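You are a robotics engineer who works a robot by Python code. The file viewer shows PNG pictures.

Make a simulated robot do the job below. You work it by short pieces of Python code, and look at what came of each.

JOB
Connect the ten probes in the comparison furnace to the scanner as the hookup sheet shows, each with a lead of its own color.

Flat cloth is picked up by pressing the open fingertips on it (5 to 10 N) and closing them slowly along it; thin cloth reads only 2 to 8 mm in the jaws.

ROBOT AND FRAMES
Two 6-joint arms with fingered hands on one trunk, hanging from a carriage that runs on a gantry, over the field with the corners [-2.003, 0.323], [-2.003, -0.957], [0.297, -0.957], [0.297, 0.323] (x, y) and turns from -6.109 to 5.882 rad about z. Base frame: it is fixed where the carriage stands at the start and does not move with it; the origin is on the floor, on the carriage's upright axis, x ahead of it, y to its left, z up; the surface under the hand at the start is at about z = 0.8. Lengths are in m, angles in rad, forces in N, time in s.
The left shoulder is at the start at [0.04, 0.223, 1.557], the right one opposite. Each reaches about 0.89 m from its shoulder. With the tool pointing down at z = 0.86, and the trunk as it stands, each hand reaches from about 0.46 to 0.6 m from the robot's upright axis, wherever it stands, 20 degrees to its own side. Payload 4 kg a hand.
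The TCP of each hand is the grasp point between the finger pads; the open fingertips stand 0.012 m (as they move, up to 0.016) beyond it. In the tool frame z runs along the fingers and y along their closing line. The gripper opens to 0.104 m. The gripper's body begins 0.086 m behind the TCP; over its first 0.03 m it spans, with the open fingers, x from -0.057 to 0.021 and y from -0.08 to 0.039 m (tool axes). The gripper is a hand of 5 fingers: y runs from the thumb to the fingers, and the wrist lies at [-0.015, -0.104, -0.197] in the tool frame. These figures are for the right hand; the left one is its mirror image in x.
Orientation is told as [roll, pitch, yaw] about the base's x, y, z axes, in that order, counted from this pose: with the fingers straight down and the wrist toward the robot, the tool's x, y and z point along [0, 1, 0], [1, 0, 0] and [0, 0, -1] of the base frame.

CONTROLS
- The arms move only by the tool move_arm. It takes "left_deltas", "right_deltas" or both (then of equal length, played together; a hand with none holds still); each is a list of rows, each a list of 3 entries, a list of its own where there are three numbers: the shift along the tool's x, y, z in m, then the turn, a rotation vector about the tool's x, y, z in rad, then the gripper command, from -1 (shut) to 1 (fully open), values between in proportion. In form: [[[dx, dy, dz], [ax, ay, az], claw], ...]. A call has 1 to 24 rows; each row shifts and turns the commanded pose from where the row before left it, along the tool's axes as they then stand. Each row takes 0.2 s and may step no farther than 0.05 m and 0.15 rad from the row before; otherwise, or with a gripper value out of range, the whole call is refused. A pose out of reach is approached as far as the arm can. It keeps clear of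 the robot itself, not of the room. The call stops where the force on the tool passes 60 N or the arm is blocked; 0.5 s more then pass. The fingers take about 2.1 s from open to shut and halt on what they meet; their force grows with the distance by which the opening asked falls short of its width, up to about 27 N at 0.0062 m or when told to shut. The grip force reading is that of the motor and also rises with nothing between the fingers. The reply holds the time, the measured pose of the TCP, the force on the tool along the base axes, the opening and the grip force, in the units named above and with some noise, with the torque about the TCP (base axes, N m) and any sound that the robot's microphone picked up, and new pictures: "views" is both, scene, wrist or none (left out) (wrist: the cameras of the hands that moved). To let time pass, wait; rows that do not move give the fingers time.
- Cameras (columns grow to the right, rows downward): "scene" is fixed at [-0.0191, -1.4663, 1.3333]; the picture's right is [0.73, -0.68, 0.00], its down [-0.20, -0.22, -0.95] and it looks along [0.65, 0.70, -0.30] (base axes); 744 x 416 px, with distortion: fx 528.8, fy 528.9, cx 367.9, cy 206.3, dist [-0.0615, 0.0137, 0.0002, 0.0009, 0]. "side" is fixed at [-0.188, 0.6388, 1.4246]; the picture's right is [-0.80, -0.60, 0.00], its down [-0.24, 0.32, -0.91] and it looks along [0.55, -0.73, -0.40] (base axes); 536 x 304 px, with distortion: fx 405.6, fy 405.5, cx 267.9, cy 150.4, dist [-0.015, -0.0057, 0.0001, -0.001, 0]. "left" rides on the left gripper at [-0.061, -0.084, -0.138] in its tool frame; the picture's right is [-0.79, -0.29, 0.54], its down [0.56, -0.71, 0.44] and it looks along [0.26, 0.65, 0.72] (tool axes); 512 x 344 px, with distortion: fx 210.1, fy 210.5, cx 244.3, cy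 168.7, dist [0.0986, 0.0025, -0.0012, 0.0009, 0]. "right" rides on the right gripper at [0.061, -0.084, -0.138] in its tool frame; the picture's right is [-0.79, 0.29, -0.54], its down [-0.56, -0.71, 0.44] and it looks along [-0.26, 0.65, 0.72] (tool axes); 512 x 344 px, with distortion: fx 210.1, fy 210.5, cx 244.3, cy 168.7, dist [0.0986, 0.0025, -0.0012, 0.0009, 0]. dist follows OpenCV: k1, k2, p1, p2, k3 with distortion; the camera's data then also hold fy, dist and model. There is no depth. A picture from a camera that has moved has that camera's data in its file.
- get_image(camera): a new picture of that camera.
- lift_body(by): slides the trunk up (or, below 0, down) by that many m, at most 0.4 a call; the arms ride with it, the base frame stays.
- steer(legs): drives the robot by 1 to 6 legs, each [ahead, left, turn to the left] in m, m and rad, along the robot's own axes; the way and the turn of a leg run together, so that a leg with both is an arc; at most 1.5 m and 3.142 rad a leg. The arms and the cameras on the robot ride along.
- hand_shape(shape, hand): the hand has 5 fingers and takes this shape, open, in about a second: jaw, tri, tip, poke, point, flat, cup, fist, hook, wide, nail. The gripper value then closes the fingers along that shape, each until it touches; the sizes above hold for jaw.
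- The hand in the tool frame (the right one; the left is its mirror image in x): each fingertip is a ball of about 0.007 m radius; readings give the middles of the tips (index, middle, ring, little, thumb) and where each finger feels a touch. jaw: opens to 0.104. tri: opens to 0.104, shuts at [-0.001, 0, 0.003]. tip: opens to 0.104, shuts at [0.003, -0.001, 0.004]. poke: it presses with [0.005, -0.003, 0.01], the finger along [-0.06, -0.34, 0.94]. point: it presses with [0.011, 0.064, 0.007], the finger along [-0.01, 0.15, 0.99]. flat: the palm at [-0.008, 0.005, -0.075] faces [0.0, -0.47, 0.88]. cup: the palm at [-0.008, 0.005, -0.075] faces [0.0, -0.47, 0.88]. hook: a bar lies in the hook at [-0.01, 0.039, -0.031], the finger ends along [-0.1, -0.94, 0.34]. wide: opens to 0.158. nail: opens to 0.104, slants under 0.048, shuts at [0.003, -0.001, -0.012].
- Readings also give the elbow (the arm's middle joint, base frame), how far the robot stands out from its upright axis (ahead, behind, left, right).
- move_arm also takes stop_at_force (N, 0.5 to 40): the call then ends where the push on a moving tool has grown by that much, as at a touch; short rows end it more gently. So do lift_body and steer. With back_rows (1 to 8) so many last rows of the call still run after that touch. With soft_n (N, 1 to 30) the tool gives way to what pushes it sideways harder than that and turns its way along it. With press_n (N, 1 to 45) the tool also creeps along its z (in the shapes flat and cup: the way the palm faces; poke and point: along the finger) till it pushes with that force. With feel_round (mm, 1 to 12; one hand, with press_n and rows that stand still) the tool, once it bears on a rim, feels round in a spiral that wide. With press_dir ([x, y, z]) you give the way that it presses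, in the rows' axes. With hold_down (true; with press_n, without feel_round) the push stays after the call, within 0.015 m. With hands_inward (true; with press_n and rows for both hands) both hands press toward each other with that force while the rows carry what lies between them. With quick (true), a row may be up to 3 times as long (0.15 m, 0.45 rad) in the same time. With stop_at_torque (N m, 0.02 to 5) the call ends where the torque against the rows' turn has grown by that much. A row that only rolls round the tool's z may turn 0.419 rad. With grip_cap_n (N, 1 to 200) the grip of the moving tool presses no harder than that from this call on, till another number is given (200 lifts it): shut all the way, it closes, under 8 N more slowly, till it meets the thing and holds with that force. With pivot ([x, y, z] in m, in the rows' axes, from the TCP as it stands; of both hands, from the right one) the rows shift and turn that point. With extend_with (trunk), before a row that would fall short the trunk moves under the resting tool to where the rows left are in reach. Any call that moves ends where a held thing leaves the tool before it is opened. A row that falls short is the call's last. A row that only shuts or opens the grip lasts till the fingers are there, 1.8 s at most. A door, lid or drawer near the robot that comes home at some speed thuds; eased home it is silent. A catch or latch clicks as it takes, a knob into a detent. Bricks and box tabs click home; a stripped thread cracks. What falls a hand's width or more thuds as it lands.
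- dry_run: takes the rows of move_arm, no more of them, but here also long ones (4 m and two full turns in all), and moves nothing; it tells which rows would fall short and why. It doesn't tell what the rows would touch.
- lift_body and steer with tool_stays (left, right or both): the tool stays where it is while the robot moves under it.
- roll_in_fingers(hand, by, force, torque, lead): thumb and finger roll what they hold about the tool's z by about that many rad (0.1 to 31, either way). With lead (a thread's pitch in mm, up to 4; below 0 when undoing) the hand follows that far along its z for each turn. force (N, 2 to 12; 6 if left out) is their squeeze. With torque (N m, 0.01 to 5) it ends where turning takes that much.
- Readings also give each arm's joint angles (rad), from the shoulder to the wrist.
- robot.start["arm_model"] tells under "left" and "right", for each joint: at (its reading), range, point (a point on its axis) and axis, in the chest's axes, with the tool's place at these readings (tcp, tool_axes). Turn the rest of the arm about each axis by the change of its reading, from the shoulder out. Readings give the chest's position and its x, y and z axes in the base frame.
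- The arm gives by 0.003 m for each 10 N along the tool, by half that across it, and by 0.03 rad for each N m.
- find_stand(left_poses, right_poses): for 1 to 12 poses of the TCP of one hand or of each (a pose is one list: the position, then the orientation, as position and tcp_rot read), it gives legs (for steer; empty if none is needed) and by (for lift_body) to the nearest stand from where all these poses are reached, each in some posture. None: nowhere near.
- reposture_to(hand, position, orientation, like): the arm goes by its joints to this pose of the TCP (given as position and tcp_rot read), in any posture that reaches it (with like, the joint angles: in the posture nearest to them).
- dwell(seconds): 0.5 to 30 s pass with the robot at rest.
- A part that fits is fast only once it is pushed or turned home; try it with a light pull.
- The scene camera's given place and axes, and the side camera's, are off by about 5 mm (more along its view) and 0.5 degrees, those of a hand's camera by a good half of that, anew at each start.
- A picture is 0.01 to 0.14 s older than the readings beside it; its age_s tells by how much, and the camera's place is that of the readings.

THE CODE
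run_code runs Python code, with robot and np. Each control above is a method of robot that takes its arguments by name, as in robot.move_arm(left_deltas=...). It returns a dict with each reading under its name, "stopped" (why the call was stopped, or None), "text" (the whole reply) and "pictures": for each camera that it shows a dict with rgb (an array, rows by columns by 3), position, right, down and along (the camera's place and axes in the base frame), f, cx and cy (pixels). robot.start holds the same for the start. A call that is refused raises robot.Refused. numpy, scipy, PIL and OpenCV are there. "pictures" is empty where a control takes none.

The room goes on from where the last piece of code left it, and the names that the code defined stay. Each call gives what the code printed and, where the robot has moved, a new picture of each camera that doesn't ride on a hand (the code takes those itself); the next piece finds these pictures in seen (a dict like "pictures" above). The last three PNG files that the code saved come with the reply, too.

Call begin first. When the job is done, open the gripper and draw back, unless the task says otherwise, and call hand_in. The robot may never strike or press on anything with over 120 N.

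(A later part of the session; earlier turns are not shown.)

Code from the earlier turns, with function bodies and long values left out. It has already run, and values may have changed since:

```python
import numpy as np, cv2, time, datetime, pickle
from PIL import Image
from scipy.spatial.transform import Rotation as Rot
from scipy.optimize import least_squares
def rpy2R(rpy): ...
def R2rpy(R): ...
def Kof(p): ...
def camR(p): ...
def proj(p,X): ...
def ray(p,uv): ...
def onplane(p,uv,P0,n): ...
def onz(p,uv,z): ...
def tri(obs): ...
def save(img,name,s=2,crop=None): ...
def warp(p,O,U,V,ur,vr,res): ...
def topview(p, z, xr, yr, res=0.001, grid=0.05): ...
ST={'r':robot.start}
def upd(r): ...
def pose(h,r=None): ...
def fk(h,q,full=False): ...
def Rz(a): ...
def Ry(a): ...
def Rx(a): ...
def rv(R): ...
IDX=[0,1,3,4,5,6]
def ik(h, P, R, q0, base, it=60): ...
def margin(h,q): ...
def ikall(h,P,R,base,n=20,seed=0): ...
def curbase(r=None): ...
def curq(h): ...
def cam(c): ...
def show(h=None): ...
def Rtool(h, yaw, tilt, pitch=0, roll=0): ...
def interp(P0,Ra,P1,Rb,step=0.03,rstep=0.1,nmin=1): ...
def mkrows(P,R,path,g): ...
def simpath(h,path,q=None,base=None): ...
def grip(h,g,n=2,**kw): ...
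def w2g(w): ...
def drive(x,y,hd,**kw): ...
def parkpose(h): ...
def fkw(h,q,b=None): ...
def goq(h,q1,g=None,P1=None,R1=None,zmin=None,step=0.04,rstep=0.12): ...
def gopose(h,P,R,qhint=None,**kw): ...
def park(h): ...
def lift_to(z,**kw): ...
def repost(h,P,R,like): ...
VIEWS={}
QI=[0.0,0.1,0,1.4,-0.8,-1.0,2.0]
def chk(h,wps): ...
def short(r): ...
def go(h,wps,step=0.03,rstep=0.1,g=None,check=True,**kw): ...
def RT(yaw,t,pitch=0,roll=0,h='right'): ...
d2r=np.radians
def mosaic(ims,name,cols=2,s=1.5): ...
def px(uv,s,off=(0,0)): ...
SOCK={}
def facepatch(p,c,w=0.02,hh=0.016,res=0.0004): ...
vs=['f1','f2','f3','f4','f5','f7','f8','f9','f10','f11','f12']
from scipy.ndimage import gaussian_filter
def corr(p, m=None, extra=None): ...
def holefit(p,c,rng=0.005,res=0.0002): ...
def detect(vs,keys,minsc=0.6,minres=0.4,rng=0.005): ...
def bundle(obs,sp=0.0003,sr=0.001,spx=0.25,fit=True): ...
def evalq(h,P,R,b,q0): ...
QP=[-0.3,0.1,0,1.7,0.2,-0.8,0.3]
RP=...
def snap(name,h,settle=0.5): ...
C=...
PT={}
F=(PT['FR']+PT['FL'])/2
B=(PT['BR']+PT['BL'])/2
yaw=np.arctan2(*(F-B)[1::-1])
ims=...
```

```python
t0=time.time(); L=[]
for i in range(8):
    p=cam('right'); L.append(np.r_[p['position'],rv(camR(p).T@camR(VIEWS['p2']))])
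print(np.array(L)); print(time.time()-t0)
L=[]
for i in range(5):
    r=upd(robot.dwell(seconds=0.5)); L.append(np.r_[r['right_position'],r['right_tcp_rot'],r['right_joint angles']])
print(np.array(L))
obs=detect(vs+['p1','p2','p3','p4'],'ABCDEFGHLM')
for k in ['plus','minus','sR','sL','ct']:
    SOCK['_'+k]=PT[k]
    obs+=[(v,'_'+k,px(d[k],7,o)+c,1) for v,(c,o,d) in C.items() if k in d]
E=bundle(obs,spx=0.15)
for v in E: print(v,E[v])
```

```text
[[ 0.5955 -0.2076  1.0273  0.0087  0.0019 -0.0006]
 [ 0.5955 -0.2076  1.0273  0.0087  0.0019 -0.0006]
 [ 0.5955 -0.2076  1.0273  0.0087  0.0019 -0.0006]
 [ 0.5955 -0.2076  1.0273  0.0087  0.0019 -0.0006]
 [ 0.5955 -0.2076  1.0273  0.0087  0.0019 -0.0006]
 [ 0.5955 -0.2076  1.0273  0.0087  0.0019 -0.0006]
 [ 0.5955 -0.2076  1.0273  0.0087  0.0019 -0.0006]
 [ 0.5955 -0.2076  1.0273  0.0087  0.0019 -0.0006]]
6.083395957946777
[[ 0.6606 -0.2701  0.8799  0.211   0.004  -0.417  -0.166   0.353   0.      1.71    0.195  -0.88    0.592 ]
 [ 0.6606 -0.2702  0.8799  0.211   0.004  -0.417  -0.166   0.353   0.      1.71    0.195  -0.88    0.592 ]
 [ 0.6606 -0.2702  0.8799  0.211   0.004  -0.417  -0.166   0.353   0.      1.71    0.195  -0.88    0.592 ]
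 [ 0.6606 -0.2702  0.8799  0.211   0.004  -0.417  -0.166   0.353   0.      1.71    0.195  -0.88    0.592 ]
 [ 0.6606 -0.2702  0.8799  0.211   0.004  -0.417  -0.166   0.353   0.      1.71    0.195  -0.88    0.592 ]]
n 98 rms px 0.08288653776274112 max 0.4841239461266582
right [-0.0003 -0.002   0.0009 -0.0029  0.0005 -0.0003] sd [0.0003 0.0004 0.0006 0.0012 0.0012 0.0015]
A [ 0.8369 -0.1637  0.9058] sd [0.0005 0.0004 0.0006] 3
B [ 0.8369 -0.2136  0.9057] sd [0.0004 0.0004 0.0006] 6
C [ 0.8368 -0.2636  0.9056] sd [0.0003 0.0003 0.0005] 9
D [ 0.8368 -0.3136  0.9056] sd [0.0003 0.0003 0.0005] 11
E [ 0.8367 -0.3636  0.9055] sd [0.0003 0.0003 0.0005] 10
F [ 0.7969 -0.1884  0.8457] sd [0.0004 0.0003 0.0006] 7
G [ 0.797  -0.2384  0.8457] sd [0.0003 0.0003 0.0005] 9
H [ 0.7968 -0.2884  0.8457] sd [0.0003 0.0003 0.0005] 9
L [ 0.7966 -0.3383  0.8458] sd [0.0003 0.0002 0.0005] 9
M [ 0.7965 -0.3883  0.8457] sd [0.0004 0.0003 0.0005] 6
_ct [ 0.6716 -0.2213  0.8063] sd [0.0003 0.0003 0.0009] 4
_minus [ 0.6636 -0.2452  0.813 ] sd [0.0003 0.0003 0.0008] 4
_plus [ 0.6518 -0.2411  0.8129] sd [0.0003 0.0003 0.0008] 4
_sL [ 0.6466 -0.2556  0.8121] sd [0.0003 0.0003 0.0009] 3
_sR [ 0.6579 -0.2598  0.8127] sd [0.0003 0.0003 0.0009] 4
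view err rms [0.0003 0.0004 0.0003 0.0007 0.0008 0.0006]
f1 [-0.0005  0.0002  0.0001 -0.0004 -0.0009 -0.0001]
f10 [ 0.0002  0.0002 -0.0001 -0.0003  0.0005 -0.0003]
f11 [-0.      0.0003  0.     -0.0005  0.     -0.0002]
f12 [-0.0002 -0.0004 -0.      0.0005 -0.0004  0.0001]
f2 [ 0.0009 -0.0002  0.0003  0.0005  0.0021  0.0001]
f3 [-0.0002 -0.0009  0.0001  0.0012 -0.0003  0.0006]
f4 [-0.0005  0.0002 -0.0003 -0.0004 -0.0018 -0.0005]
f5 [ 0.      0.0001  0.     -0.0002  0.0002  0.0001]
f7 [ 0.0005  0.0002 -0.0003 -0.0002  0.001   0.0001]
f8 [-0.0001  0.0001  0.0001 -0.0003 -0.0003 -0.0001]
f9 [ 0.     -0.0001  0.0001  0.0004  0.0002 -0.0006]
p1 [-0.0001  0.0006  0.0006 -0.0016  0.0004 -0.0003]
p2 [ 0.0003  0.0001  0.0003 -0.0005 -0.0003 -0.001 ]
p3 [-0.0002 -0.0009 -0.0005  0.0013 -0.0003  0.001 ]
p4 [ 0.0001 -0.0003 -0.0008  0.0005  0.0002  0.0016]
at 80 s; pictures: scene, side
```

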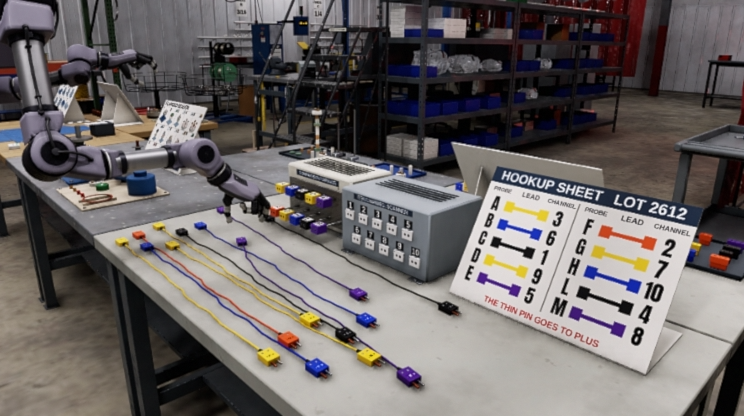

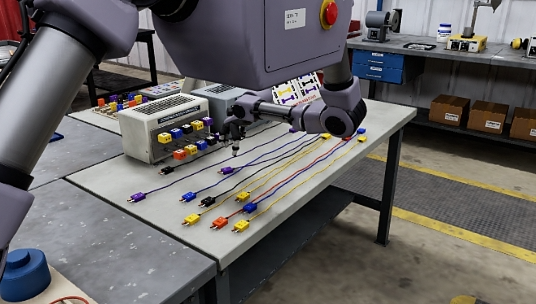

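```python
for k in list(SOCK):
    if k[0]=='_': SOCK.pop(k)
lib7=r'''
from scipy.ndimage import map_coordinates
PL,PW,PH,PINL=0.0349,0.0127,0.00635,0.0152
ZT=0.800
def plug_edges(cl):
    # cl: camera place in plug frame. returns points, tangents, kind
    E=[]
    def seg(a,b,n,kind):
        a=np.array(a,float);b=np.array(b,float)
        for t in np.linspace(0.08,0.92,n): E.append((a+(b-a)*t,(b-a)/np.linalg.norm(b-a),kind))
    lo=np.array([-PL,-PW,-PH]);hi=np.array([0,PW,PH])
    for ax in range(3):
        o=[i for i in range(3) if i!=ax]
        for s0 in (0,1):
            for s1 in (0,1):
                a=np.zeros(3);b=np.zeros(3);a[ax]=lo[ax];b[ax]=hi[ax]; vis=[]
                for i,s in zip(o,(s0,s1)):
                    a[i]=b[i]=(hi if s else lo)[i]; vis.append(cl[i]>hi[i] if s else cl[i]<lo[i])
                if vis[0]!=vis[1]: seg(a,b,[16,14,4][ax],0)
                elif vis[0] and vis[1]: seg(a,b,[8,6,2][ax],3)
    for y,r,kind in ((-0.00555,0.0024,1),(0.00555,0.002,2)):
        v=cl-np.array([0.008,y,0]); n=np.cross([1,0,0],v); n/=np.linalg.norm(n)
        for s in (-1,1): seg(np.array([0.004,y,0])+s*r*n,np.array([0.0135,y,0])+s*r*n,5,kind)
        for s in (-0.25,0,0.25): E.append((np.array([PINL,y,0])+s*r*n,n,kind))
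    P=np.array([e[0] for e in E]);T=np.array([e[1] for e in E]);K=np.array([e[2] for e in E])
    keep=~((K==0)&(np.abs(P[:,0]+PL)<1e-5)&(np.abs(P[:,1])<0.006))
    return P[keep],T[keep],K[keep]
def feat(p):
    if 'feat' not in p:
        a=p['rgb'].astype(np.float32); lab=cv2.cvtColor(a/255,cv2.COLOR_RGB2Lab); p['feat']=lab
    return p['feat']
def samp(F,uv): return np.stack([map_coordinates(F[:,:,c],[uv[...,1],uv[...,0]],order=1,mode='nearest') for c in range(3)],-1)
def drawplug(p,P,R,name=None,s=8,half=45,extra=None):
    c=proj(p,P+R@[-0.008,0,0])[0]; x0=int(c[0]-half);y0=int(c[1]-half)
    a=np.pad(p['rgb'],((200,200),(200,200),(0,0)))[y0+200:y0+200+2*half,x0+200:x0+200+2*half]
    a=cv2.resize(np.ascontiguousarray(a),None,fx=s,fy=s,interpolation=cv2.INTER_CUBIC)
    X,T,K=plug_edges(R.T@(p['position']-P))
    X=np.r_[X,[[-0.0112,0.0056,PH],[-0.0267,0.0062,PH],[-0.0267,-0.0062,PH]]]
    for uv in (proj(p,P+X@R.T)-[x0,y0]+0.5)*s-0.5: cv2.circle(a,(int(round(uv[0])),int(round(uv[1]))),1,(0,255,0),-1)
    if extra is not None:
        for uv in (proj(p,extra)-[x0,y0]+0.5)*s-0.5: cv2.circle(a,(int(round(uv[0])),int(round(uv[1]))),1,(255,0,255),-1)
    if name: Image.fromarray(a).save(name)
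    return a
def measure(p,P,R,rng,mask=None):
    X,T,K=plug_edges(R.T@(p['position']-P)); W=P+X@R.T; uv=proj(p,W); t=proj(p,W+0.0005*T@R.T)-uv
    n=np.stack([-t[:,1],t[:,0]],1); n/=np.linalg.norm(n,axis=1)[:,None]+1e-9
    ss=np.arange(-rng-0.5,rng+0.51,0.25); S=samp(feat(p),uv[:,None,:]+ss[None,:,None]*n[:,None,:])
    D=S[:,4:]-S[:,:-4]; G=np.sqrt((D**2*np.array([0.6,1,1])).sum(-1)); sm=ss[2:-2]
    Gw=G*np.exp(-0.5*(sm/(rng*0.8))**2); i=Gw.argmax(1); off=np.zeros(len(i))
    for k in range(len(i)):
        w=np.maximum(G[k]-0.6*G[k,i[k]],0)*(np.abs(sm-sm[i[k]])<=1.0); off[k]=(w*sm).sum()/(w.sum()+1e-9)
    g=G[np.arange(len(i)),i]; w=np.clip(g/15,0,1)*np.choose(K,[1,1,0.4,0.25])*(g>3)
    w*=(uv[:,0]>2)&(uv[:,1]>2)&(uv[:,0]<p['rgb'].shape[1]-3)&(uv[:,1]<p['rgb'].shape[0]-3)
    if mask is not None: w*=~mask[np.clip(uv[:,1].astype(int),0,mask.shape[0]-1),np.clip(uv[:,0].astype(int),0,mask.shape[1]-1)]
    return X,uv+off[:,None]*n,n,w
def fitplug(ps,P0,R0_,sig,rngs=(3,2,1.5,1.2,1.2),masks=None,init=None,verbose=True):
    # sig: prior sd of (x,y,z,rx,ry,rz) in plug axes, turns about the body's middle
    if isinstance(ps,dict): ps=[ps]
    sig=np.array(sig,float); cb=np.array([-0.018,0,0]); x=np.zeros(6) if init is None else np.array(init,float)
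    def ap(x):
        R=R0_@Rot.from_rotvec(x[3:6]).as_matrix(); return P0+R0_@(cb+x[:3])-R@cb,R
    for rng in rngs:
        P,R=ap(x); Ms=[measure(p,P,R,rng,None if masks is None else masks[i]) for i,p in enumerate(ps)]
        wr=[np.ones(len(m[3])) for m in Ms]
        for it in range(4):
            def raw(x):
                P,R=ap(x); return [((proj(p,P+m[0]@R.T)-m[1])*m[2]).sum(1) for p,m in zip(ps,Ms)]
            def f(x): return np.r_[np.concatenate([r*m[3]*w for r,m,w in zip(raw(x),Ms,wr)])/0.5,x/sig]
            s=least_squares(f,x,x_scale=np.array([1e-3]*3+[0.03]*3),max_nfev=6); x=s.x
            wr=[1/np.sqrt(1+(r/(0.3*rng))**2)**1.5 for r in raw(x)]
    rr=np.concatenate(raw(x)); ww=np.concatenate([m[3] for m in Ms]); P,R=ap(x)
    if verbose: print('fit d mm',np.round(x[:3]*1000,2),'deg',np.round(np.degrees(x[3:]),1),'med px %.2f inl %.2f'%(np.median(np.abs(rr[ww>0.3])),np.mean(np.abs(rr[ww>0.3])<0.5)))
    return P,R
def coarse(p,P0,yaw0,dr=0.012,dy=15):
    # search of place and yaw on the table by colour contrast along the outline
    F=feat(p); best=(-1,None,None); R=Rz(yaw0); col=np.median(samp(F,proj(p,P0+np.array([[x,y,PH] for x in(-.022,-.018,-.014) for y in(-.004,0,.004)])@R.T)),0)
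    dist=np.sqrt((((F-col)*np.array([0.6,1,1]))**2).sum(-1)); thr=max(9,0.5*np.hypot(col[1],col[2])); M=gaussian_filter(1/(1+(dist/thr)**4),0.7)
    g=np.arange(-dr,dr+1e-6,0.001); D=np.array([[a,b,0] for a in g for b in g])
    for yw in yaw0+np.radians(np.arange(-dy,dy+1,3)):
        R=Rz(yw); cb=np.array([-0.018,0,0]); P=P0+Rz(yaw0)@cb-R@cb
        X,T,K=plug_edges(R.T@(p['position']-P)); X=X[K==0];T=T[K==0]; W=P+X@R.T
        uv=proj(p,W); t=proj(p,W+0.0005*T@R.T)-uv; n=np.stack([-t[:,1],t[:,0]],1); n/=np.linalg.norm(n,axis=1)[:,None]
        n*=np.sign(((uv-proj(p,P+R@cb))*n).sum(1))[:,None]
        U=proj(p,(W[None]+D[:,None]).reshape(-1,3)).reshape(len(D),-1,2)
        sc=sum((map_coordinates(M,[(U-k*n)[...,1],(U-k*n)[...,0]],order=1)-map_coordinates(M,[(U+k*n)[...,1],(U+k*n)[...,0]],order=1)).mean(1) for k in (1.5,3))/2
        i=sc.argmax()
        if sc[i]>best[0]: best=(sc[i],P+D[i],yw)
    return best
def yawof(R): return np.arctan2(R[1,0],R[0,0])
FLAT=[0.005,0.005,1e-5,1e-4,1e-4,0.1]
def findplug(p,P0,yaw0,dr=0.012,dy=15):
    P0=np.array([P0[0],P0[1],ZT+PH]); sc,P,yw=coarse(p,P0,yaw0,dr,dy); P,R=fitplug(p,P,Rz(yw),FLAT,rngs=(2,1.5,1.2,1.2))
    print('plug',P,'yaw %.1f score %.2f'%(np.degrees(yawof(R)),sc)); return P,R
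'''
open('lib7.py','w').write(lib7); exec(lib7)
ims=[];t0=time.time()
for v in ['p1','p2','p3','p4']:
    p=corr(VIEWS[v],extra=E[v]); P,R=findplug(p,[0.663,-0.231],d2r(62)); ims.append(drawplug(p,P,R,s=7,half=50))
mosaic(ims,'a.png',2,1); print(time.time()-t0)
# scanner top edge and sockets
print(tri([(corr(VIEWS['f1']),px((447,68),2.5)),(corr(VIEWS['f2']),px((393,124),2.5)),(corr(VIEWS['f3']),px((228,213),2.5))]))
print(tri([(corr(VIEWS['f1']),px((515,166),2.5)),(corr(VIEWS['f2']),px((494,226),2.5)),(corr(VIEWS['f3']),px((403,318),2.5)),(corr(VIEWS['f4']),px((322,146),1.5))]))
print(tri([(corr(VIEWS['f2']),px((540,299),2.5)),(corr(VIEWS['f3']),px((477,383),2.5)),(corr(VIEWS['f4']),px((366,193),1.5))]))
```

```text
fit d mm [ 0.45 -0.35  0.  ] deg [-0.   0.   0.7] med px 0.20 inl 0.74
plug [ 0.6606 -0.2338  0.8064] yaw 68.7 score 0.71
fit d mm [-0.06  1.12 -0.  ] deg [0.  0.  0.6] med px 0.12 inl 0.95
plug [ 0.6611 -0.2328  0.8063] yaw 68.6 score 0.68
fit d mm [ 0.15 -0.03 -0.  ] deg [-0.   0.   1.2] med px 0.20 inl 0.88
plug [ 0.661  -0.2329  0.8063] yaw 69.2 score 0.79
fit d mm [0.13 0.17 0.  ] deg [-0.  -0.   0.8] med px 0.13 inl 0.89
plug [ 0.661  -0.2329  0.8064] yaw 68.8 score 0.86
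3.1881697177886963
(array([ 0.8353, -0.4547,  0.9676]), [[-1.4, 0.2], [2.4, -0.5], [-1.0, 0.3]])
(array([ 0.8327, -0.4931,  0.906 ]), [[0.3, 0.7], [0.7, 0.4], [-1.2, -1.1], [-0.2, -0.2]])
(array([ 0.8356, -0.5209,  0.8425]), [[0.7, 0.4], [-0.9, -0.5], [0.1, 0.0]])
at 80 s; pictures: a.png
```

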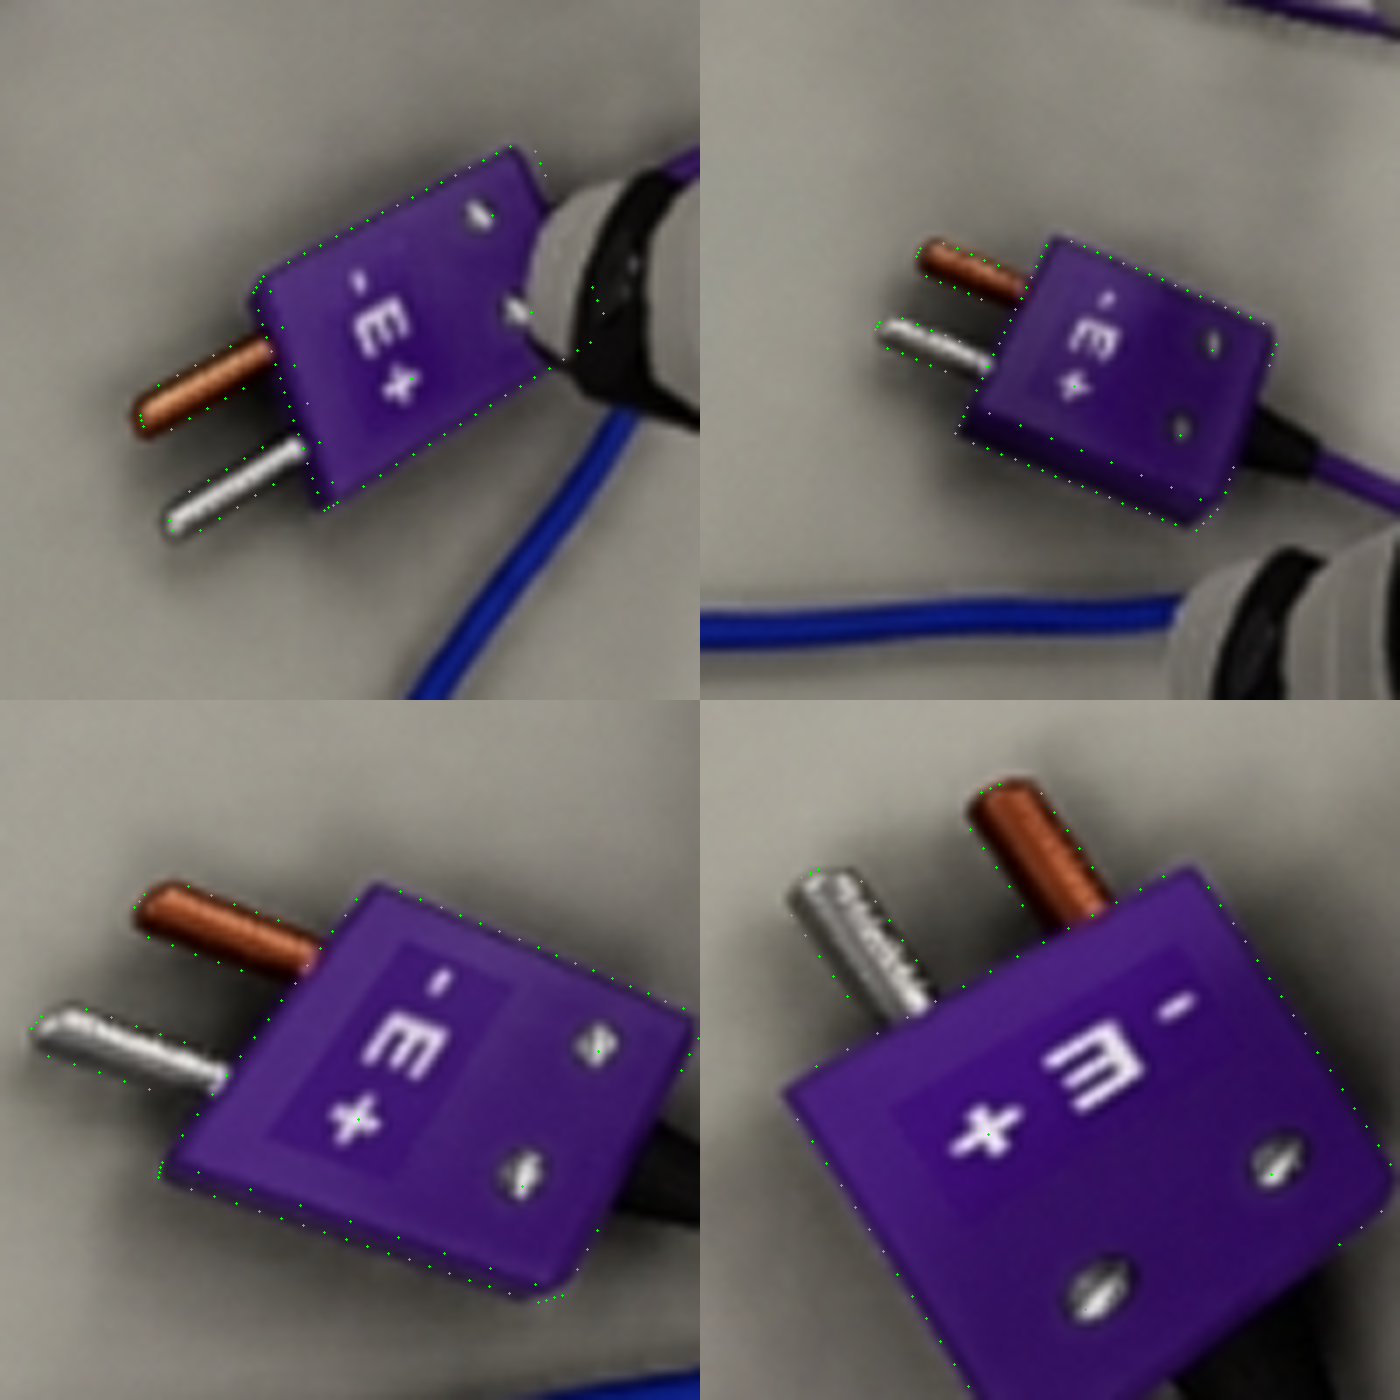

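```python
PL=0.0344; PINL=0.0154
GX=-0.020
def grasp_pose(h,P,R,tilt,z):
    yw=yawof(R); T=P+Rz(yw)@[GX,0,0]; T[2]=z; return T,Rtool(h,yw,d2r(tilt))
p=corr(snap('t','right')); Pp,Rp=findplug(p,[0.661,-0.233],d2r(69))
T,R=grasp_pose('right',Pp,Rp,10,0.835)
go('right',(T,R),g=-0.3,step=0.015); grip('right',-0.3); show('right')
p=corr(snap('t','right')); Pp,Rp=findplug(p,Pp,yawof(Rp),0.004,6); a=drawplug(p,Pp,Rp)
T,R=grasp_pose('right',Pp,Rp,10,0.818); print(T)
go('right',(T,R),step=0.006); show('right')
p=corr(snap('t','right')); Pp,Rp=findplug(p,Pp,yawof(Rp),0.003,3); b=drawplug(p,Pp,Rp)
P,R=pose('right'); print('plug in tool',R.T@(Pp-P),np.degrees(rv(R.T@RT(np.degrees(yawof(Rp)),10))), p['tips'])
mosaic([a,b],'a.png',2,1)
```

```text
fit d mm [-0.05  0.35 -0.  ] deg [-0.  -0.  -0.4] med px 0.14 inl 0.91
plug [ 0.6608 -0.233   0.8063] yaw 68.6 score 0.79
right P [0.6525, -0.2518, 0.8354] rpy [0.174, -0.006, -0.37] F [1.0, -0.3, 0.2] w 0.0349 gf 0.1 q [-0.154, 0.257, 0.0, 1.592, 0.124, -0.777, 0.494]
base [0.2154 0.1206 0.     1.4221] t 82.0
fit d mm [ 0.42  0.5  -0.  ] deg [ 0.  -0.   0.1] med px 0.18 inl 0.88
plug [ 0.6604 -0.2344  0.8063] yaw 68.7 score 0.52
[ 0.6532 -0.253   0.818 ]
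right P [0.6551, -0.253, 0.817] rpy [0.178, 0.001, -0.378] F [0.1, -1.0, 0.1] w 0.0352 gf 0.1 q [-0.133, 0.246, 0.0, 1.518, 0.129, -0.73, 0.482]
base [0.2154 0.1206 0.     1.4221] t 83.5
fit d mm [ 0.17  0.45 -0.  ] deg [0.  0.  0.2] med px 0.14 inl 0.84
plug [ 0.661  -0.233   0.8063] yaw 68.9 score 0.54
plug in tool [ 0.0187 -0.002   0.0146] [-0.0657 -0.1416 -0.2856] [[ 0.0079  0.025   0.0042]
 [-0.01    0.0249  0.0038]
 [-0.0262 -0.0073 -0.0545]
 [-0.0419 -0.0103 -0.0624]
 [ 0.0001 -0.0255  0.0028]]
at 84 s; pictures: scene, side, a.png
```

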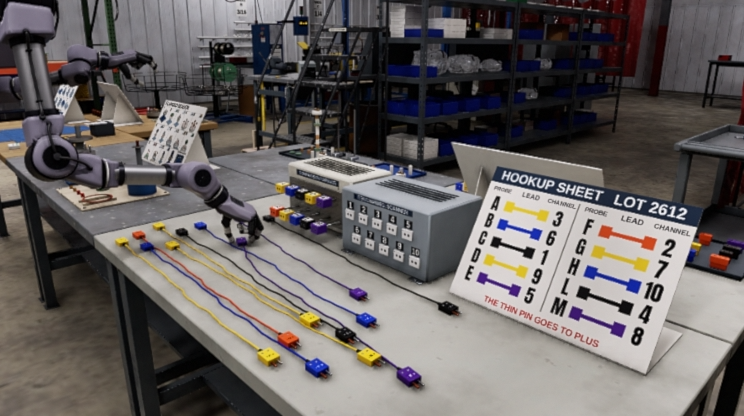

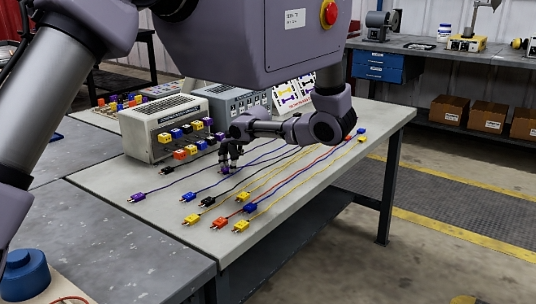

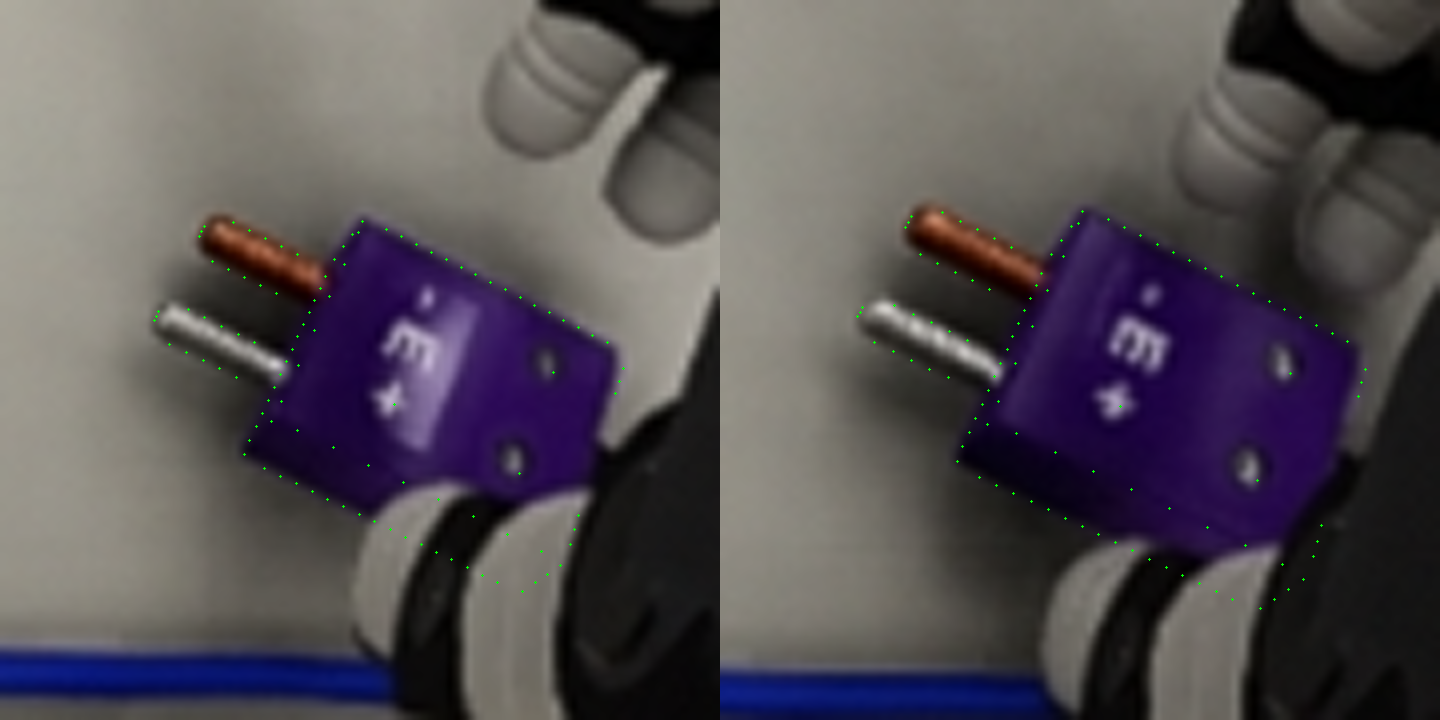

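```python
def settle(h,T,R,tol=0.0005,rtol=0.006,n=4,**kw):
    for i in range(n):
        P,Rn=pose(h)
        if np.linalg.norm(P-T)<tol and np.linalg.norm(rv(Rn.T@R))<rtol: break
        go(h,(T,R),step=0.005,check=False,**kw); 
        print('  settle',np.round((pose(h)[0]-T)*1000,1),np.round(rv(pose(h)[1]@R.T),3))
T,R=grasp_pose('right',Pp,Rp,10,0.816)
settle('right',T,R)
T2=T.copy();T2[2]=0.810
r=go('right',(T2,R),step=0.001,stop_at_force=2.5); print(r['text'])
```

```text
settle [-1.9  2.3  0.5] [ 0.005  0.    -0.005]
  settle [ 1.4 -1.1  0.1] [-0.01   0.001 -0.001]
  settle [-0.9  0.3  1.5] [0.003 0.    0.001]
  settle [-0.5 -0.5 -0.4] [0.003 0.    0.001]
STOPPED: stopped in row 3 (right hand): the force on the tool changed by as much as was asked; the commanded pose now lies on the row's line, as far along as the tool got
time: 87.4
left_position: [0.7141, 0.4583, 1.2119]
left_tcp_rot: [0.355, -0.751, -0.456]
left_ft_force: [-0.4, 0.5, 0.3]
left_ft_torque: [-0.03, 0.0, 0.02]
left_grip_width: 0.0508
left_grip_force: 0.1
left_shape: tri
left_fingertips: [[-0.0094, 0.0331, 0.0035], [0.0105, 0.0329, 0.005], [0.0259, -0.0074, -0.0555], [0.0424, -0.0092, -0.0621], [-0.0003, -0.0337, 0.0034]]
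left_joint angles: [-0.288, 0.805, 0.0, 2.311, 0.021, -0.517, 0.49]
left_elbow: [0.2163, 0.5953, 1.183]
right_position: [0.6535, -0.2525, 0.8153]
right_tcp_rot: [0.177, 0.001, -0.367]
right_ft_force: [-0.1, 0.3, 0.9]
right_ft_torque: [0.02, 0.0, 0.0]
right_grip_width: 0.0356
right_grip_force: 0.0
right_shape: tri
right_fingertips: [[0.0079, 0.025, 0.0042], [-0.01, 0.0249, 0.0038], [-0.0262, -0.0073, -0.0545], [-0.0419, -0.0103, -0.0624], [0.0001, -0.0255, 0.0028]]
right_joint angles: [-0.131, 0.246, 0.0, 1.51, 0.138, -0.723, 0.468]
right_elbow: [0.2406, -0.1883, 1.0871]
right joints allow a turn about the tool's z of: [2.793, -2.094]
trunk travel left (down, up): [-0.595, 0.205]
robot x, y, heading: [0.2154, 0.1206, 0.0]
stands out: [0.538, 0.094, 0.552, 0.452]
chest position: [0.2153, 0.1202, 1.4221]
chest axes: [[1.0, -0.0025, 0.0], [0.0025, 1.0, 0.0], [0.0, 0.0, 1.0]]
stopped in row 3 (right hand): the force on the tool changed by as much as was asked; the commanded pose now lies on the row's line, as far along as the tool got
at 87 s; pictures: scene, side
```

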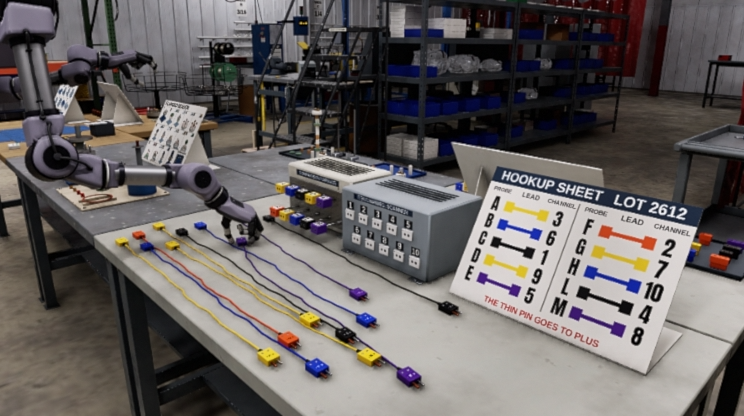

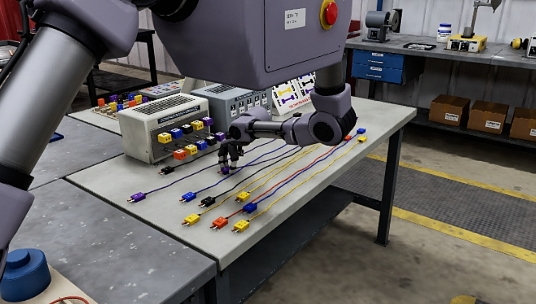

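```python
P,R_=pose('right'); T2=P.copy(); T2[2]=0.810
r=go('right',(T2,R_),step=0.001,stop_at_force=4); 
def extra(r=None):
    r=r or ST['r']; base=set(robot.start.keys())
    for k in r:
        if k not in base and 'joints allow' not in k: print('  >',k,':',r[k])
show('right'); extra()
upd(robot.dwell(seconds=0.6)); show('right'); extra(); print(ST['r']['right_fingertips'])
```

```text
STOPPED: stopped in row 4 (right hand): the force on the tool changed by as much as was asked; the commanded pose now lies on the row's line, as far along as the tool got
right P [0.6544, -0.2517, 0.813] rpy [0.177, 0.001, -0.367] F [-0.2, 0.0, -0.5] w 0.0368 gf 0.0 q [-0.129, 0.246, 0.0, 1.506, 0.138, -0.721, 0.466]
base [0.2154 0.1206 0.     1.422 ] t 88.8
  > stopped in row 4 (right hand) : the force on the tool changed by as much as was asked; the commanded pose now lies on the row's line, as far along as the tool got
right P [0.6541, -0.2526, 0.8153] rpy [0.176, 0.001, -0.367] F [0.5, 0.6, 0.6] w 0.0355 gf 0.0 q [-0.133, 0.246, 0.0, 1.51, 0.136, -0.721, 0.468]
base [0.2154 0.1206 0.     1.4221] t 89.4
  > left_mean force : [0.22, 0.17, -0.16]
  > right_mean force : [0.14, -0.06, 0.62]
[[0.0079, 0.025, 0.0042], [-0.01, 0.0249, 0.0038], [-0.0262, -0.0073, -0.0545], [-0.0419, -0.0103, -0.0624], [0.0003, -0.0261, 0.0018]]
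at 90 s; pictures: scene, side
```

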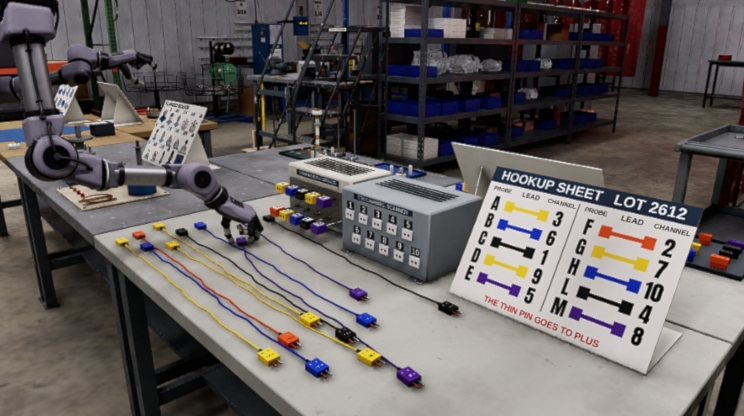

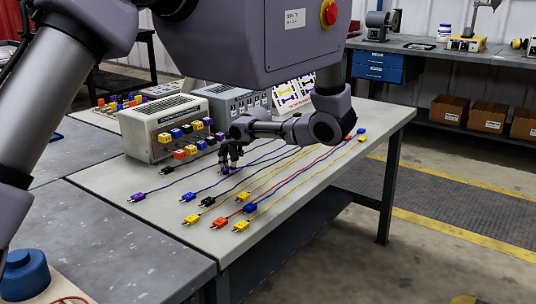

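```python
grip('right',-0.42,3); show('right'); extra(); print(ST['r']['right_fingertips'])
P,R_=pose('right'); T2=P.copy(); T2[2]=0.8115
r=go('right',(T2,R_),step=0.001,stop_at_force=5); show('right'); extra(); print(ST['r']['right_fingertips'])
p=corr(snap('t','right')); show('right'); extra(); print(ST['r']['right_fingertips'])
Pp,Rp=findplug(p,Pp,yawof(Rp),0.003,3); drawplug(p,Pp,Rp,'a.png',half=55)
P,R=pose('right'); print('plug in tool',R.T@(Pp-P))
```

```text
right P [0.6543, -0.2526, 0.8154] rpy [0.176, 0.001, -0.367] F [0.9, -1.1, 1.1] w 0.0286 gf 0.1 q [-0.133, 0.244, 0.0, 1.51, 0.136, -0.721, 0.468]
base [0.2154 0.1206 0.     1.4221] t 91.1
  > left_mean force : [0.3, -0.07, -0.08]
  > right_mean force : [0.25, -0.11, 0.73]
[[0.0076, 0.0215, 0.0043], [-0.0102, 0.022, 0.0037], [-0.0262, -0.0073, -0.0545], [-0.0419, -0.0103, -0.0624], [-0.0004, -0.0228, 0.0033]]
STOPPED: stopped in row 4 (right hand): the force on the tool changed by as much as was asked; the commanded pose now lies on the row's line, as far along as the tool got
right P [0.6541, -0.2525, 0.8153] rpy [0.176, 0.001, -0.367] F [-0.3, -0.6, 1.5] w 0.0294 gf 0.1 q [-0.133, 0.246, 0.0, 1.511, 0.136, -0.723, 0.468]
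base [0.2154 0.1206 0.     1.422 ] t 92.4
  > stopped in row 4 (right hand) : the force on the tool changed by as much as was asked; the commanded pose now lies on the row's line, as far along as the tool got
[[0.0076, 0.0215, 0.0043], [-0.0102, 0.022, 0.0037], [-0.0262, -0.0073, -0.0545], [-0.0419, -0.0103, -0.0624], [-0.0004, -0.0228, 0.0033]]
right P [0.654, -0.2525, 0.8153] rpy [0.176, 0.001, -0.367] F [0.7, -1.4, 1.4] w 0.0294 gf 0.1 q [-0.133, 0.244, 0.0, 1.511, 0.136, -0.723, 0.468]
base [0.2154 0.1206 0.     1.4221] t 92.9
  > left_mean force : [-0.18, -0.13, -0.04]
  > right_mean force : [0.3, -0.45, 1.29]
[[0.0076, 0.0215, 0.0043], [-0.0102, 0.022, 0.0037], [-0.0262, -0.0073, -0.0545], [-0.0419, -0.0103, -0.0624], [-0.0004, -0.0228, 0.0033]]
fit d mm [-0.18  0.38 -0.  ] deg [0.  0.  1.6] med px 0.14 inl 0.84
plug [ 0.661  -0.2332  0.8063] yaw 67.5 score 0.50
plug in tool [ 0.0186 -0.0004  0.0124]
at 93 s; pictures: scene, side, a.png
```

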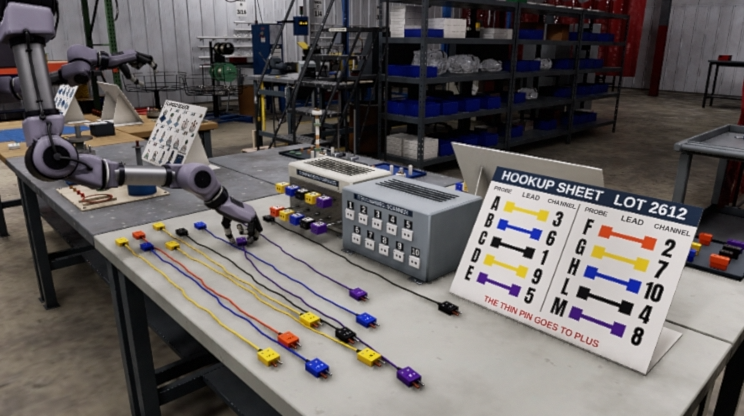

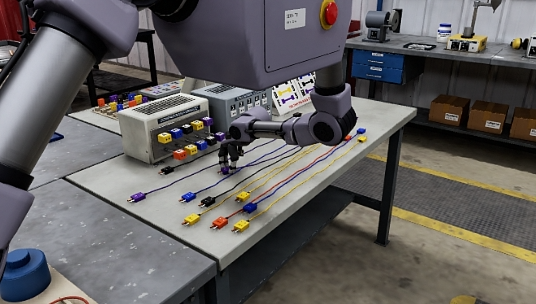

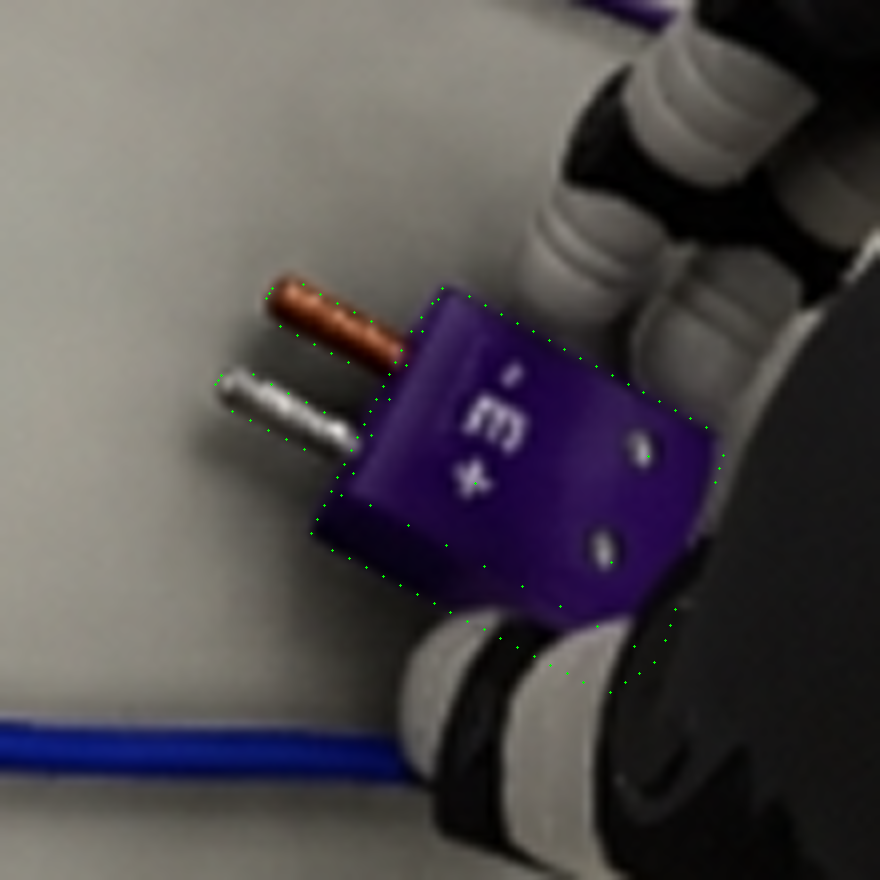

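```python
P,R_=pose('right')
go('right',(P+[0,0,0.001],R_)); grip('right',-1,3,grip_cap_n=5); show('right'); extra(); print(ST['r']['right_fingertips'])
P,R_=pose('right')
go('right',(P+R_[:,1]*0.012+[0,0,0.0005],R_),step=0.003); show('right'); extra()
a=snap('t','right')
grip('right',-0.33,4)
P,R_=pose('right'); T2=P.copy(); T2[2]=0.810
r=go('right',(T2,R_),step=0.001,stop_at_force=4); show('right'); extra(); print(ST['r']['right_fingertips'])
p=corr(snap('t','right')); show('right'); extra(); print(ST['r']['right_fingertips'])
Pp,Rp=findplug(p,Pp+R_[:,1]*0.012,yawof(Rp),0.005,6); mosaic([drawplug(corr(a),Pp,Rp),drawplug(p,Pp,Rp)],'a.png',2,1)
P,R=pose('right'); print('plug in tool',R.T@(Pp-P))
```

```text
right P [0.654, -0.2516, 0.8145] rpy [0.177, 0.001, -0.367] F [-0.3, -0.3, -0.1] w 0.0199 gf 4.7 q [-0.131, 0.243, 0.0, 1.51, 0.134, -0.723, 0.468]
base [0.2154 0.1206 0.     1.4221] t 94.8
  > left_mean force : [-0.06, 0.11, -0.08]
  > right_mean force : [-0.06, -0.09, 0.47]
  > right_touch : [[0.0067, 0.0105, 0.0035], [-0.0105, 0.0107, 0.0041], None, None, [0.0, -0.0144, 0.0036]]
[[0.0068, 0.017, 0.004], [-0.0098, 0.0164, 0.0032], [-0.0254, -0.0066, -0.0627], [-0.0422, -0.0093, -0.0682], [0.0003, -0.0197, 0.0035]]
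right P [0.6649, -0.2571, 0.8158] rpy [0.177, 0.001, -0.367] F [0.1, 0.5, -0.8] w 0.0198 gf 4.8 q [-0.096, 0.25, 0.0, 1.477, 0.15, -0.724, 0.454]
base [0.2154 0.1206 0.     1.4221] t 96.2
  > right_touch : [[0.0069, 0.0108, 0.0042], [-0.01, 0.0108, 0.0044], None, None, [-0.0002, -0.014, 0.0031]]
STOPPED: stopped in row 6 (right hand): the force on the tool changed by as much as was asked; the commanded pose now lies on the row's line, as far along as the tool got
right P [0.6651, -0.2576, 0.8137] rpy [0.179, -0.008, -0.366] F [-0.9, 0.6, 2.5] w 0.0351 gf 0.0 q [-0.098, 0.25, 0.0, 1.47, 0.148, -0.707, 0.454]
base [0.2154 0.1206 0.     1.4221] t 100.6
  > right_touch : [None, [-0.0139, 0.0217, 0.0118], None, None, None]
  > stopped in row 6 (right hand) : the force on the tool changed by as much as was asked; the commanded pose now lies on the row's line, as far along as the tool got
[[0.0085, 0.024, 0.0039], [-0.0101, 0.0242, 0.0039], [-0.0256, -0.0067, -0.0564], [-0.0421, -0.0099, -0.0615], [0.001, -0.0265, 0.0027]]
right P [0.6651, -0.2577, 0.8137] rpy [0.179, -0.008, -0.366] F [-0.3, 0.6, 2.8] w 0.0351 gf 0.1 q [-0.098, 0.25, 0.0, 1.47, 0.148, -0.709, 0.452]
base [0.2154 0.1206 0.     1.4221] t 101.1
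  > left_mean force : [-0.05, 0.23, 0.19]
  > right_mean force : [0.0, 1.18, 2.37]
  > right_touch : [None, [-0.0138, 0.0218, 0.0118], None, None, None]
[[0.0085, 0.024, 0.0039], [-0.0101, 0.0242, 0.0039], [-0.0256, -0.0067, -0.0564], [-0.0421, -0.0099, -0.0615], [0.001, -0.0265, 0.0027]]
fit d mm [ 0.13  0.05 -0.  ] deg [ 0.   0.  -0.4] med px 0.16 inl 0.86
plug [ 0.6703 -0.2374  0.8063] yaw 67.1 score 0.51
plug in tool [ 0.0192 -0.0025  0.0109]
at 101 s; pictures: scene, side, a.png
```

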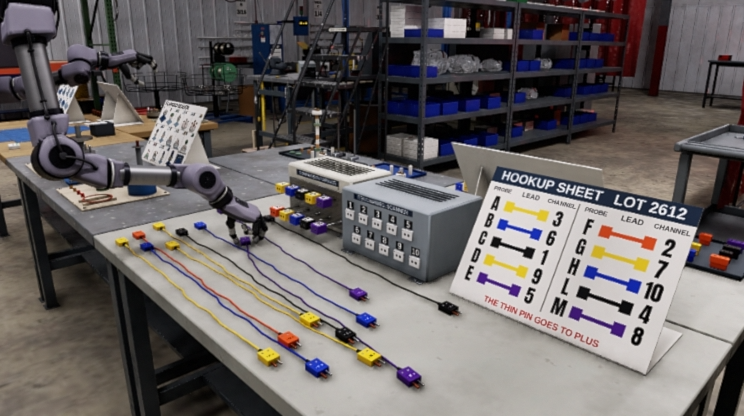

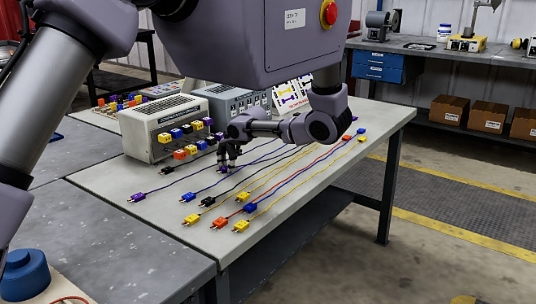

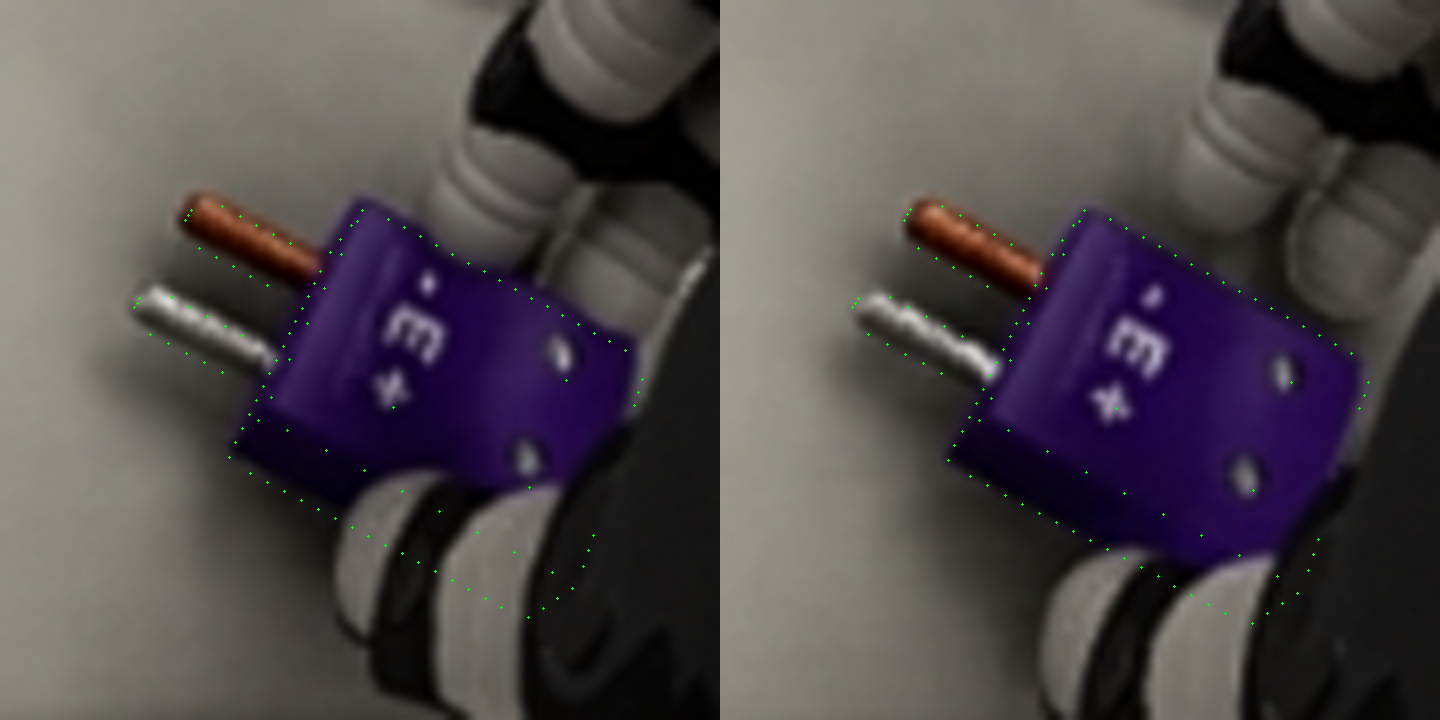

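```python
def grasp_pose(h,P,R,tilt,z):
    yw=yawof(R); Rt=Rtool(h,yw,d2r(tilt)); T=P+Rz(yw)@[GX,0,0]+Rt[:,1]*0.0018; T[2]=z; return T,Rt
T,R=grasp_pose('right',Pp,Rp,4,0.816)
go('right',(T,R),rstep=0.04); show('right')
P,R_=pose('right'); T2=T.copy(); T2[2]=0.809
r=go('right',(T2,R),step=0.001,stop_at_force=3); show('right'); extra()
p=corr(snap('t','right')); Pp,Rp=findplug(p,Pp,yawof(Rp),0.003,3); ims=[drawplug(p,Pp,Rp)]
grip('right',-1,3,grip_cap_n=200); show('right'); extra(); print(ST['r']['right_fingertips'])
p=corr(snap('g0','right')); Pp,Rp=fitplug(p,Pp,Rp,FLAT); ims.append(drawplug(p,Pp,Rp))
P,R=pose('right'); HP,HR=R.T@(Pp-P),R.T@Rp; print('plug in tool',HP, 'P',P)
go('right',(P+[0,0,0.03],R),step=0.006); 
p=corr(snap('g1','right')); show('right'); extra(); print(ST['r']['right_fingertips'])
P,R=pose('right'); ims.append(drawplug(p,P+R@HP,R@HR))
P1,R1=fitplug(p,P+R@HP,R@HR,[0.002,0.002,0.002,0.1,0.1,0.1]); ims.append(drawplug(p,P1,R1))
mosaic(ims,'a.png',2,1)
```

```text
right P [0.6635, -0.2556, 0.815] rpy [0.062, 0.005, -0.402] F [0.8, 0.4, -0.2] w 0.0357 gf 0.0 q [-0.08, 0.187, 0.0, 1.464, -0.065, -0.78, 0.525]
base [0.2154 0.1206 0.     1.4221] t 102.0
STOPPED: stopped in row 7 (right hand): the force on the tool changed by as much as was asked; the commanded pose now lies on the row's line, as far along as the tool got
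right P [0.6646, -0.2554, 0.8135] rpy [0.068, -0.002, -0.404] F [0.5, -0.2, 1.7] w 0.0352 gf 0.1 q [-0.077, 0.187, 0.0, 1.45, -0.059, -0.761, 0.525]
base [0.2154 0.1206 0.     1.4221] t 104.1
  > right_touch : [None, [-0.014, 0.0233, 0.0122], None, None, None]
  > stopped in row 7 (right hand) : the force on the tool changed by as much as was asked; the commanded pose now lies on the row's line, as far along as the tool got
fit d mm [ 0.25  0.42 -0.  ] deg [-0.   0.   0.1] med px 0.15 inl 0.74
plug [ 0.671  -0.237   0.8063] yaw 67.2 score 0.53
right P [0.6644, -0.255, 0.813] rpy [0.07, 0.003, -0.402] F [-0.4, -0.5, 0.8] w 0.0198 gf 27.1 q [-0.077, 0.187, 0.0, 1.449, -0.059, -0.761, 0.525]
base [0.2154 0.1206 0.     1.4221] t 106.1
  > left_mean force : [-0.21, 0.05, 0.24]
  > right_mean force : [0.39, -0.35, 2.02]
  > right_touch : [[0.0071, 0.0139, 0.0029], [-0.0103, 0.0133, 0.0044], None, None, [-0.0013, -0.0122, 0.0023]]
[[0.0073, 0.0182, 0.0037], [-0.0101, 0.0168, 0.0037], [-0.0253, -0.0066, -0.0607], [-0.0421, -0.0094, -0.0658], [-0.0014, -0.0166, 0.0021]]
fit d mm [-0.31 -0.27 -0.  ] deg [0.  0.  2.2] med px 0.51 inl 0.50
plug in tool [ 0.0183 -0.0014  0.008 ] P [ 0.6644 -0.255   0.813 ]
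right P [0.6639, -0.2567, 0.8414] rpy [0.07, 0.003, -0.402] F [-0.4, -0.3, -0.7] w 0.0191 gf 27.2 q [-0.099, 0.208, 0.0, 1.569, -0.035, -0.86, 0.524]
base [0.2154 0.1206 0.     1.4221] t 109.0
  > left_mean force : [0.34, 0.24, 0.26]
  > right_mean force : [-0.49, 0.34, -0.51]
  > right_touch : [[0.0065, 0.0135, 0.0027], [-0.0101, 0.0133, 0.0041], None, None, [-0.0013, -0.0126, 0.003]]
[[0.0066, 0.0183, 0.0038], [-0.0101, 0.0168, 0.0037], [-0.0268, -0.0054, -0.0652], [-0.0432, -0.0084, -0.0705], [-0.0014, -0.0166, 0.0021]]
fit d mm [-0.58 -2.   -0.3 ] deg [ 2.5 -0.6 -4.2] med px 0.14 inl 0.75
at 109 s; pictures: scene, side, a.png
```

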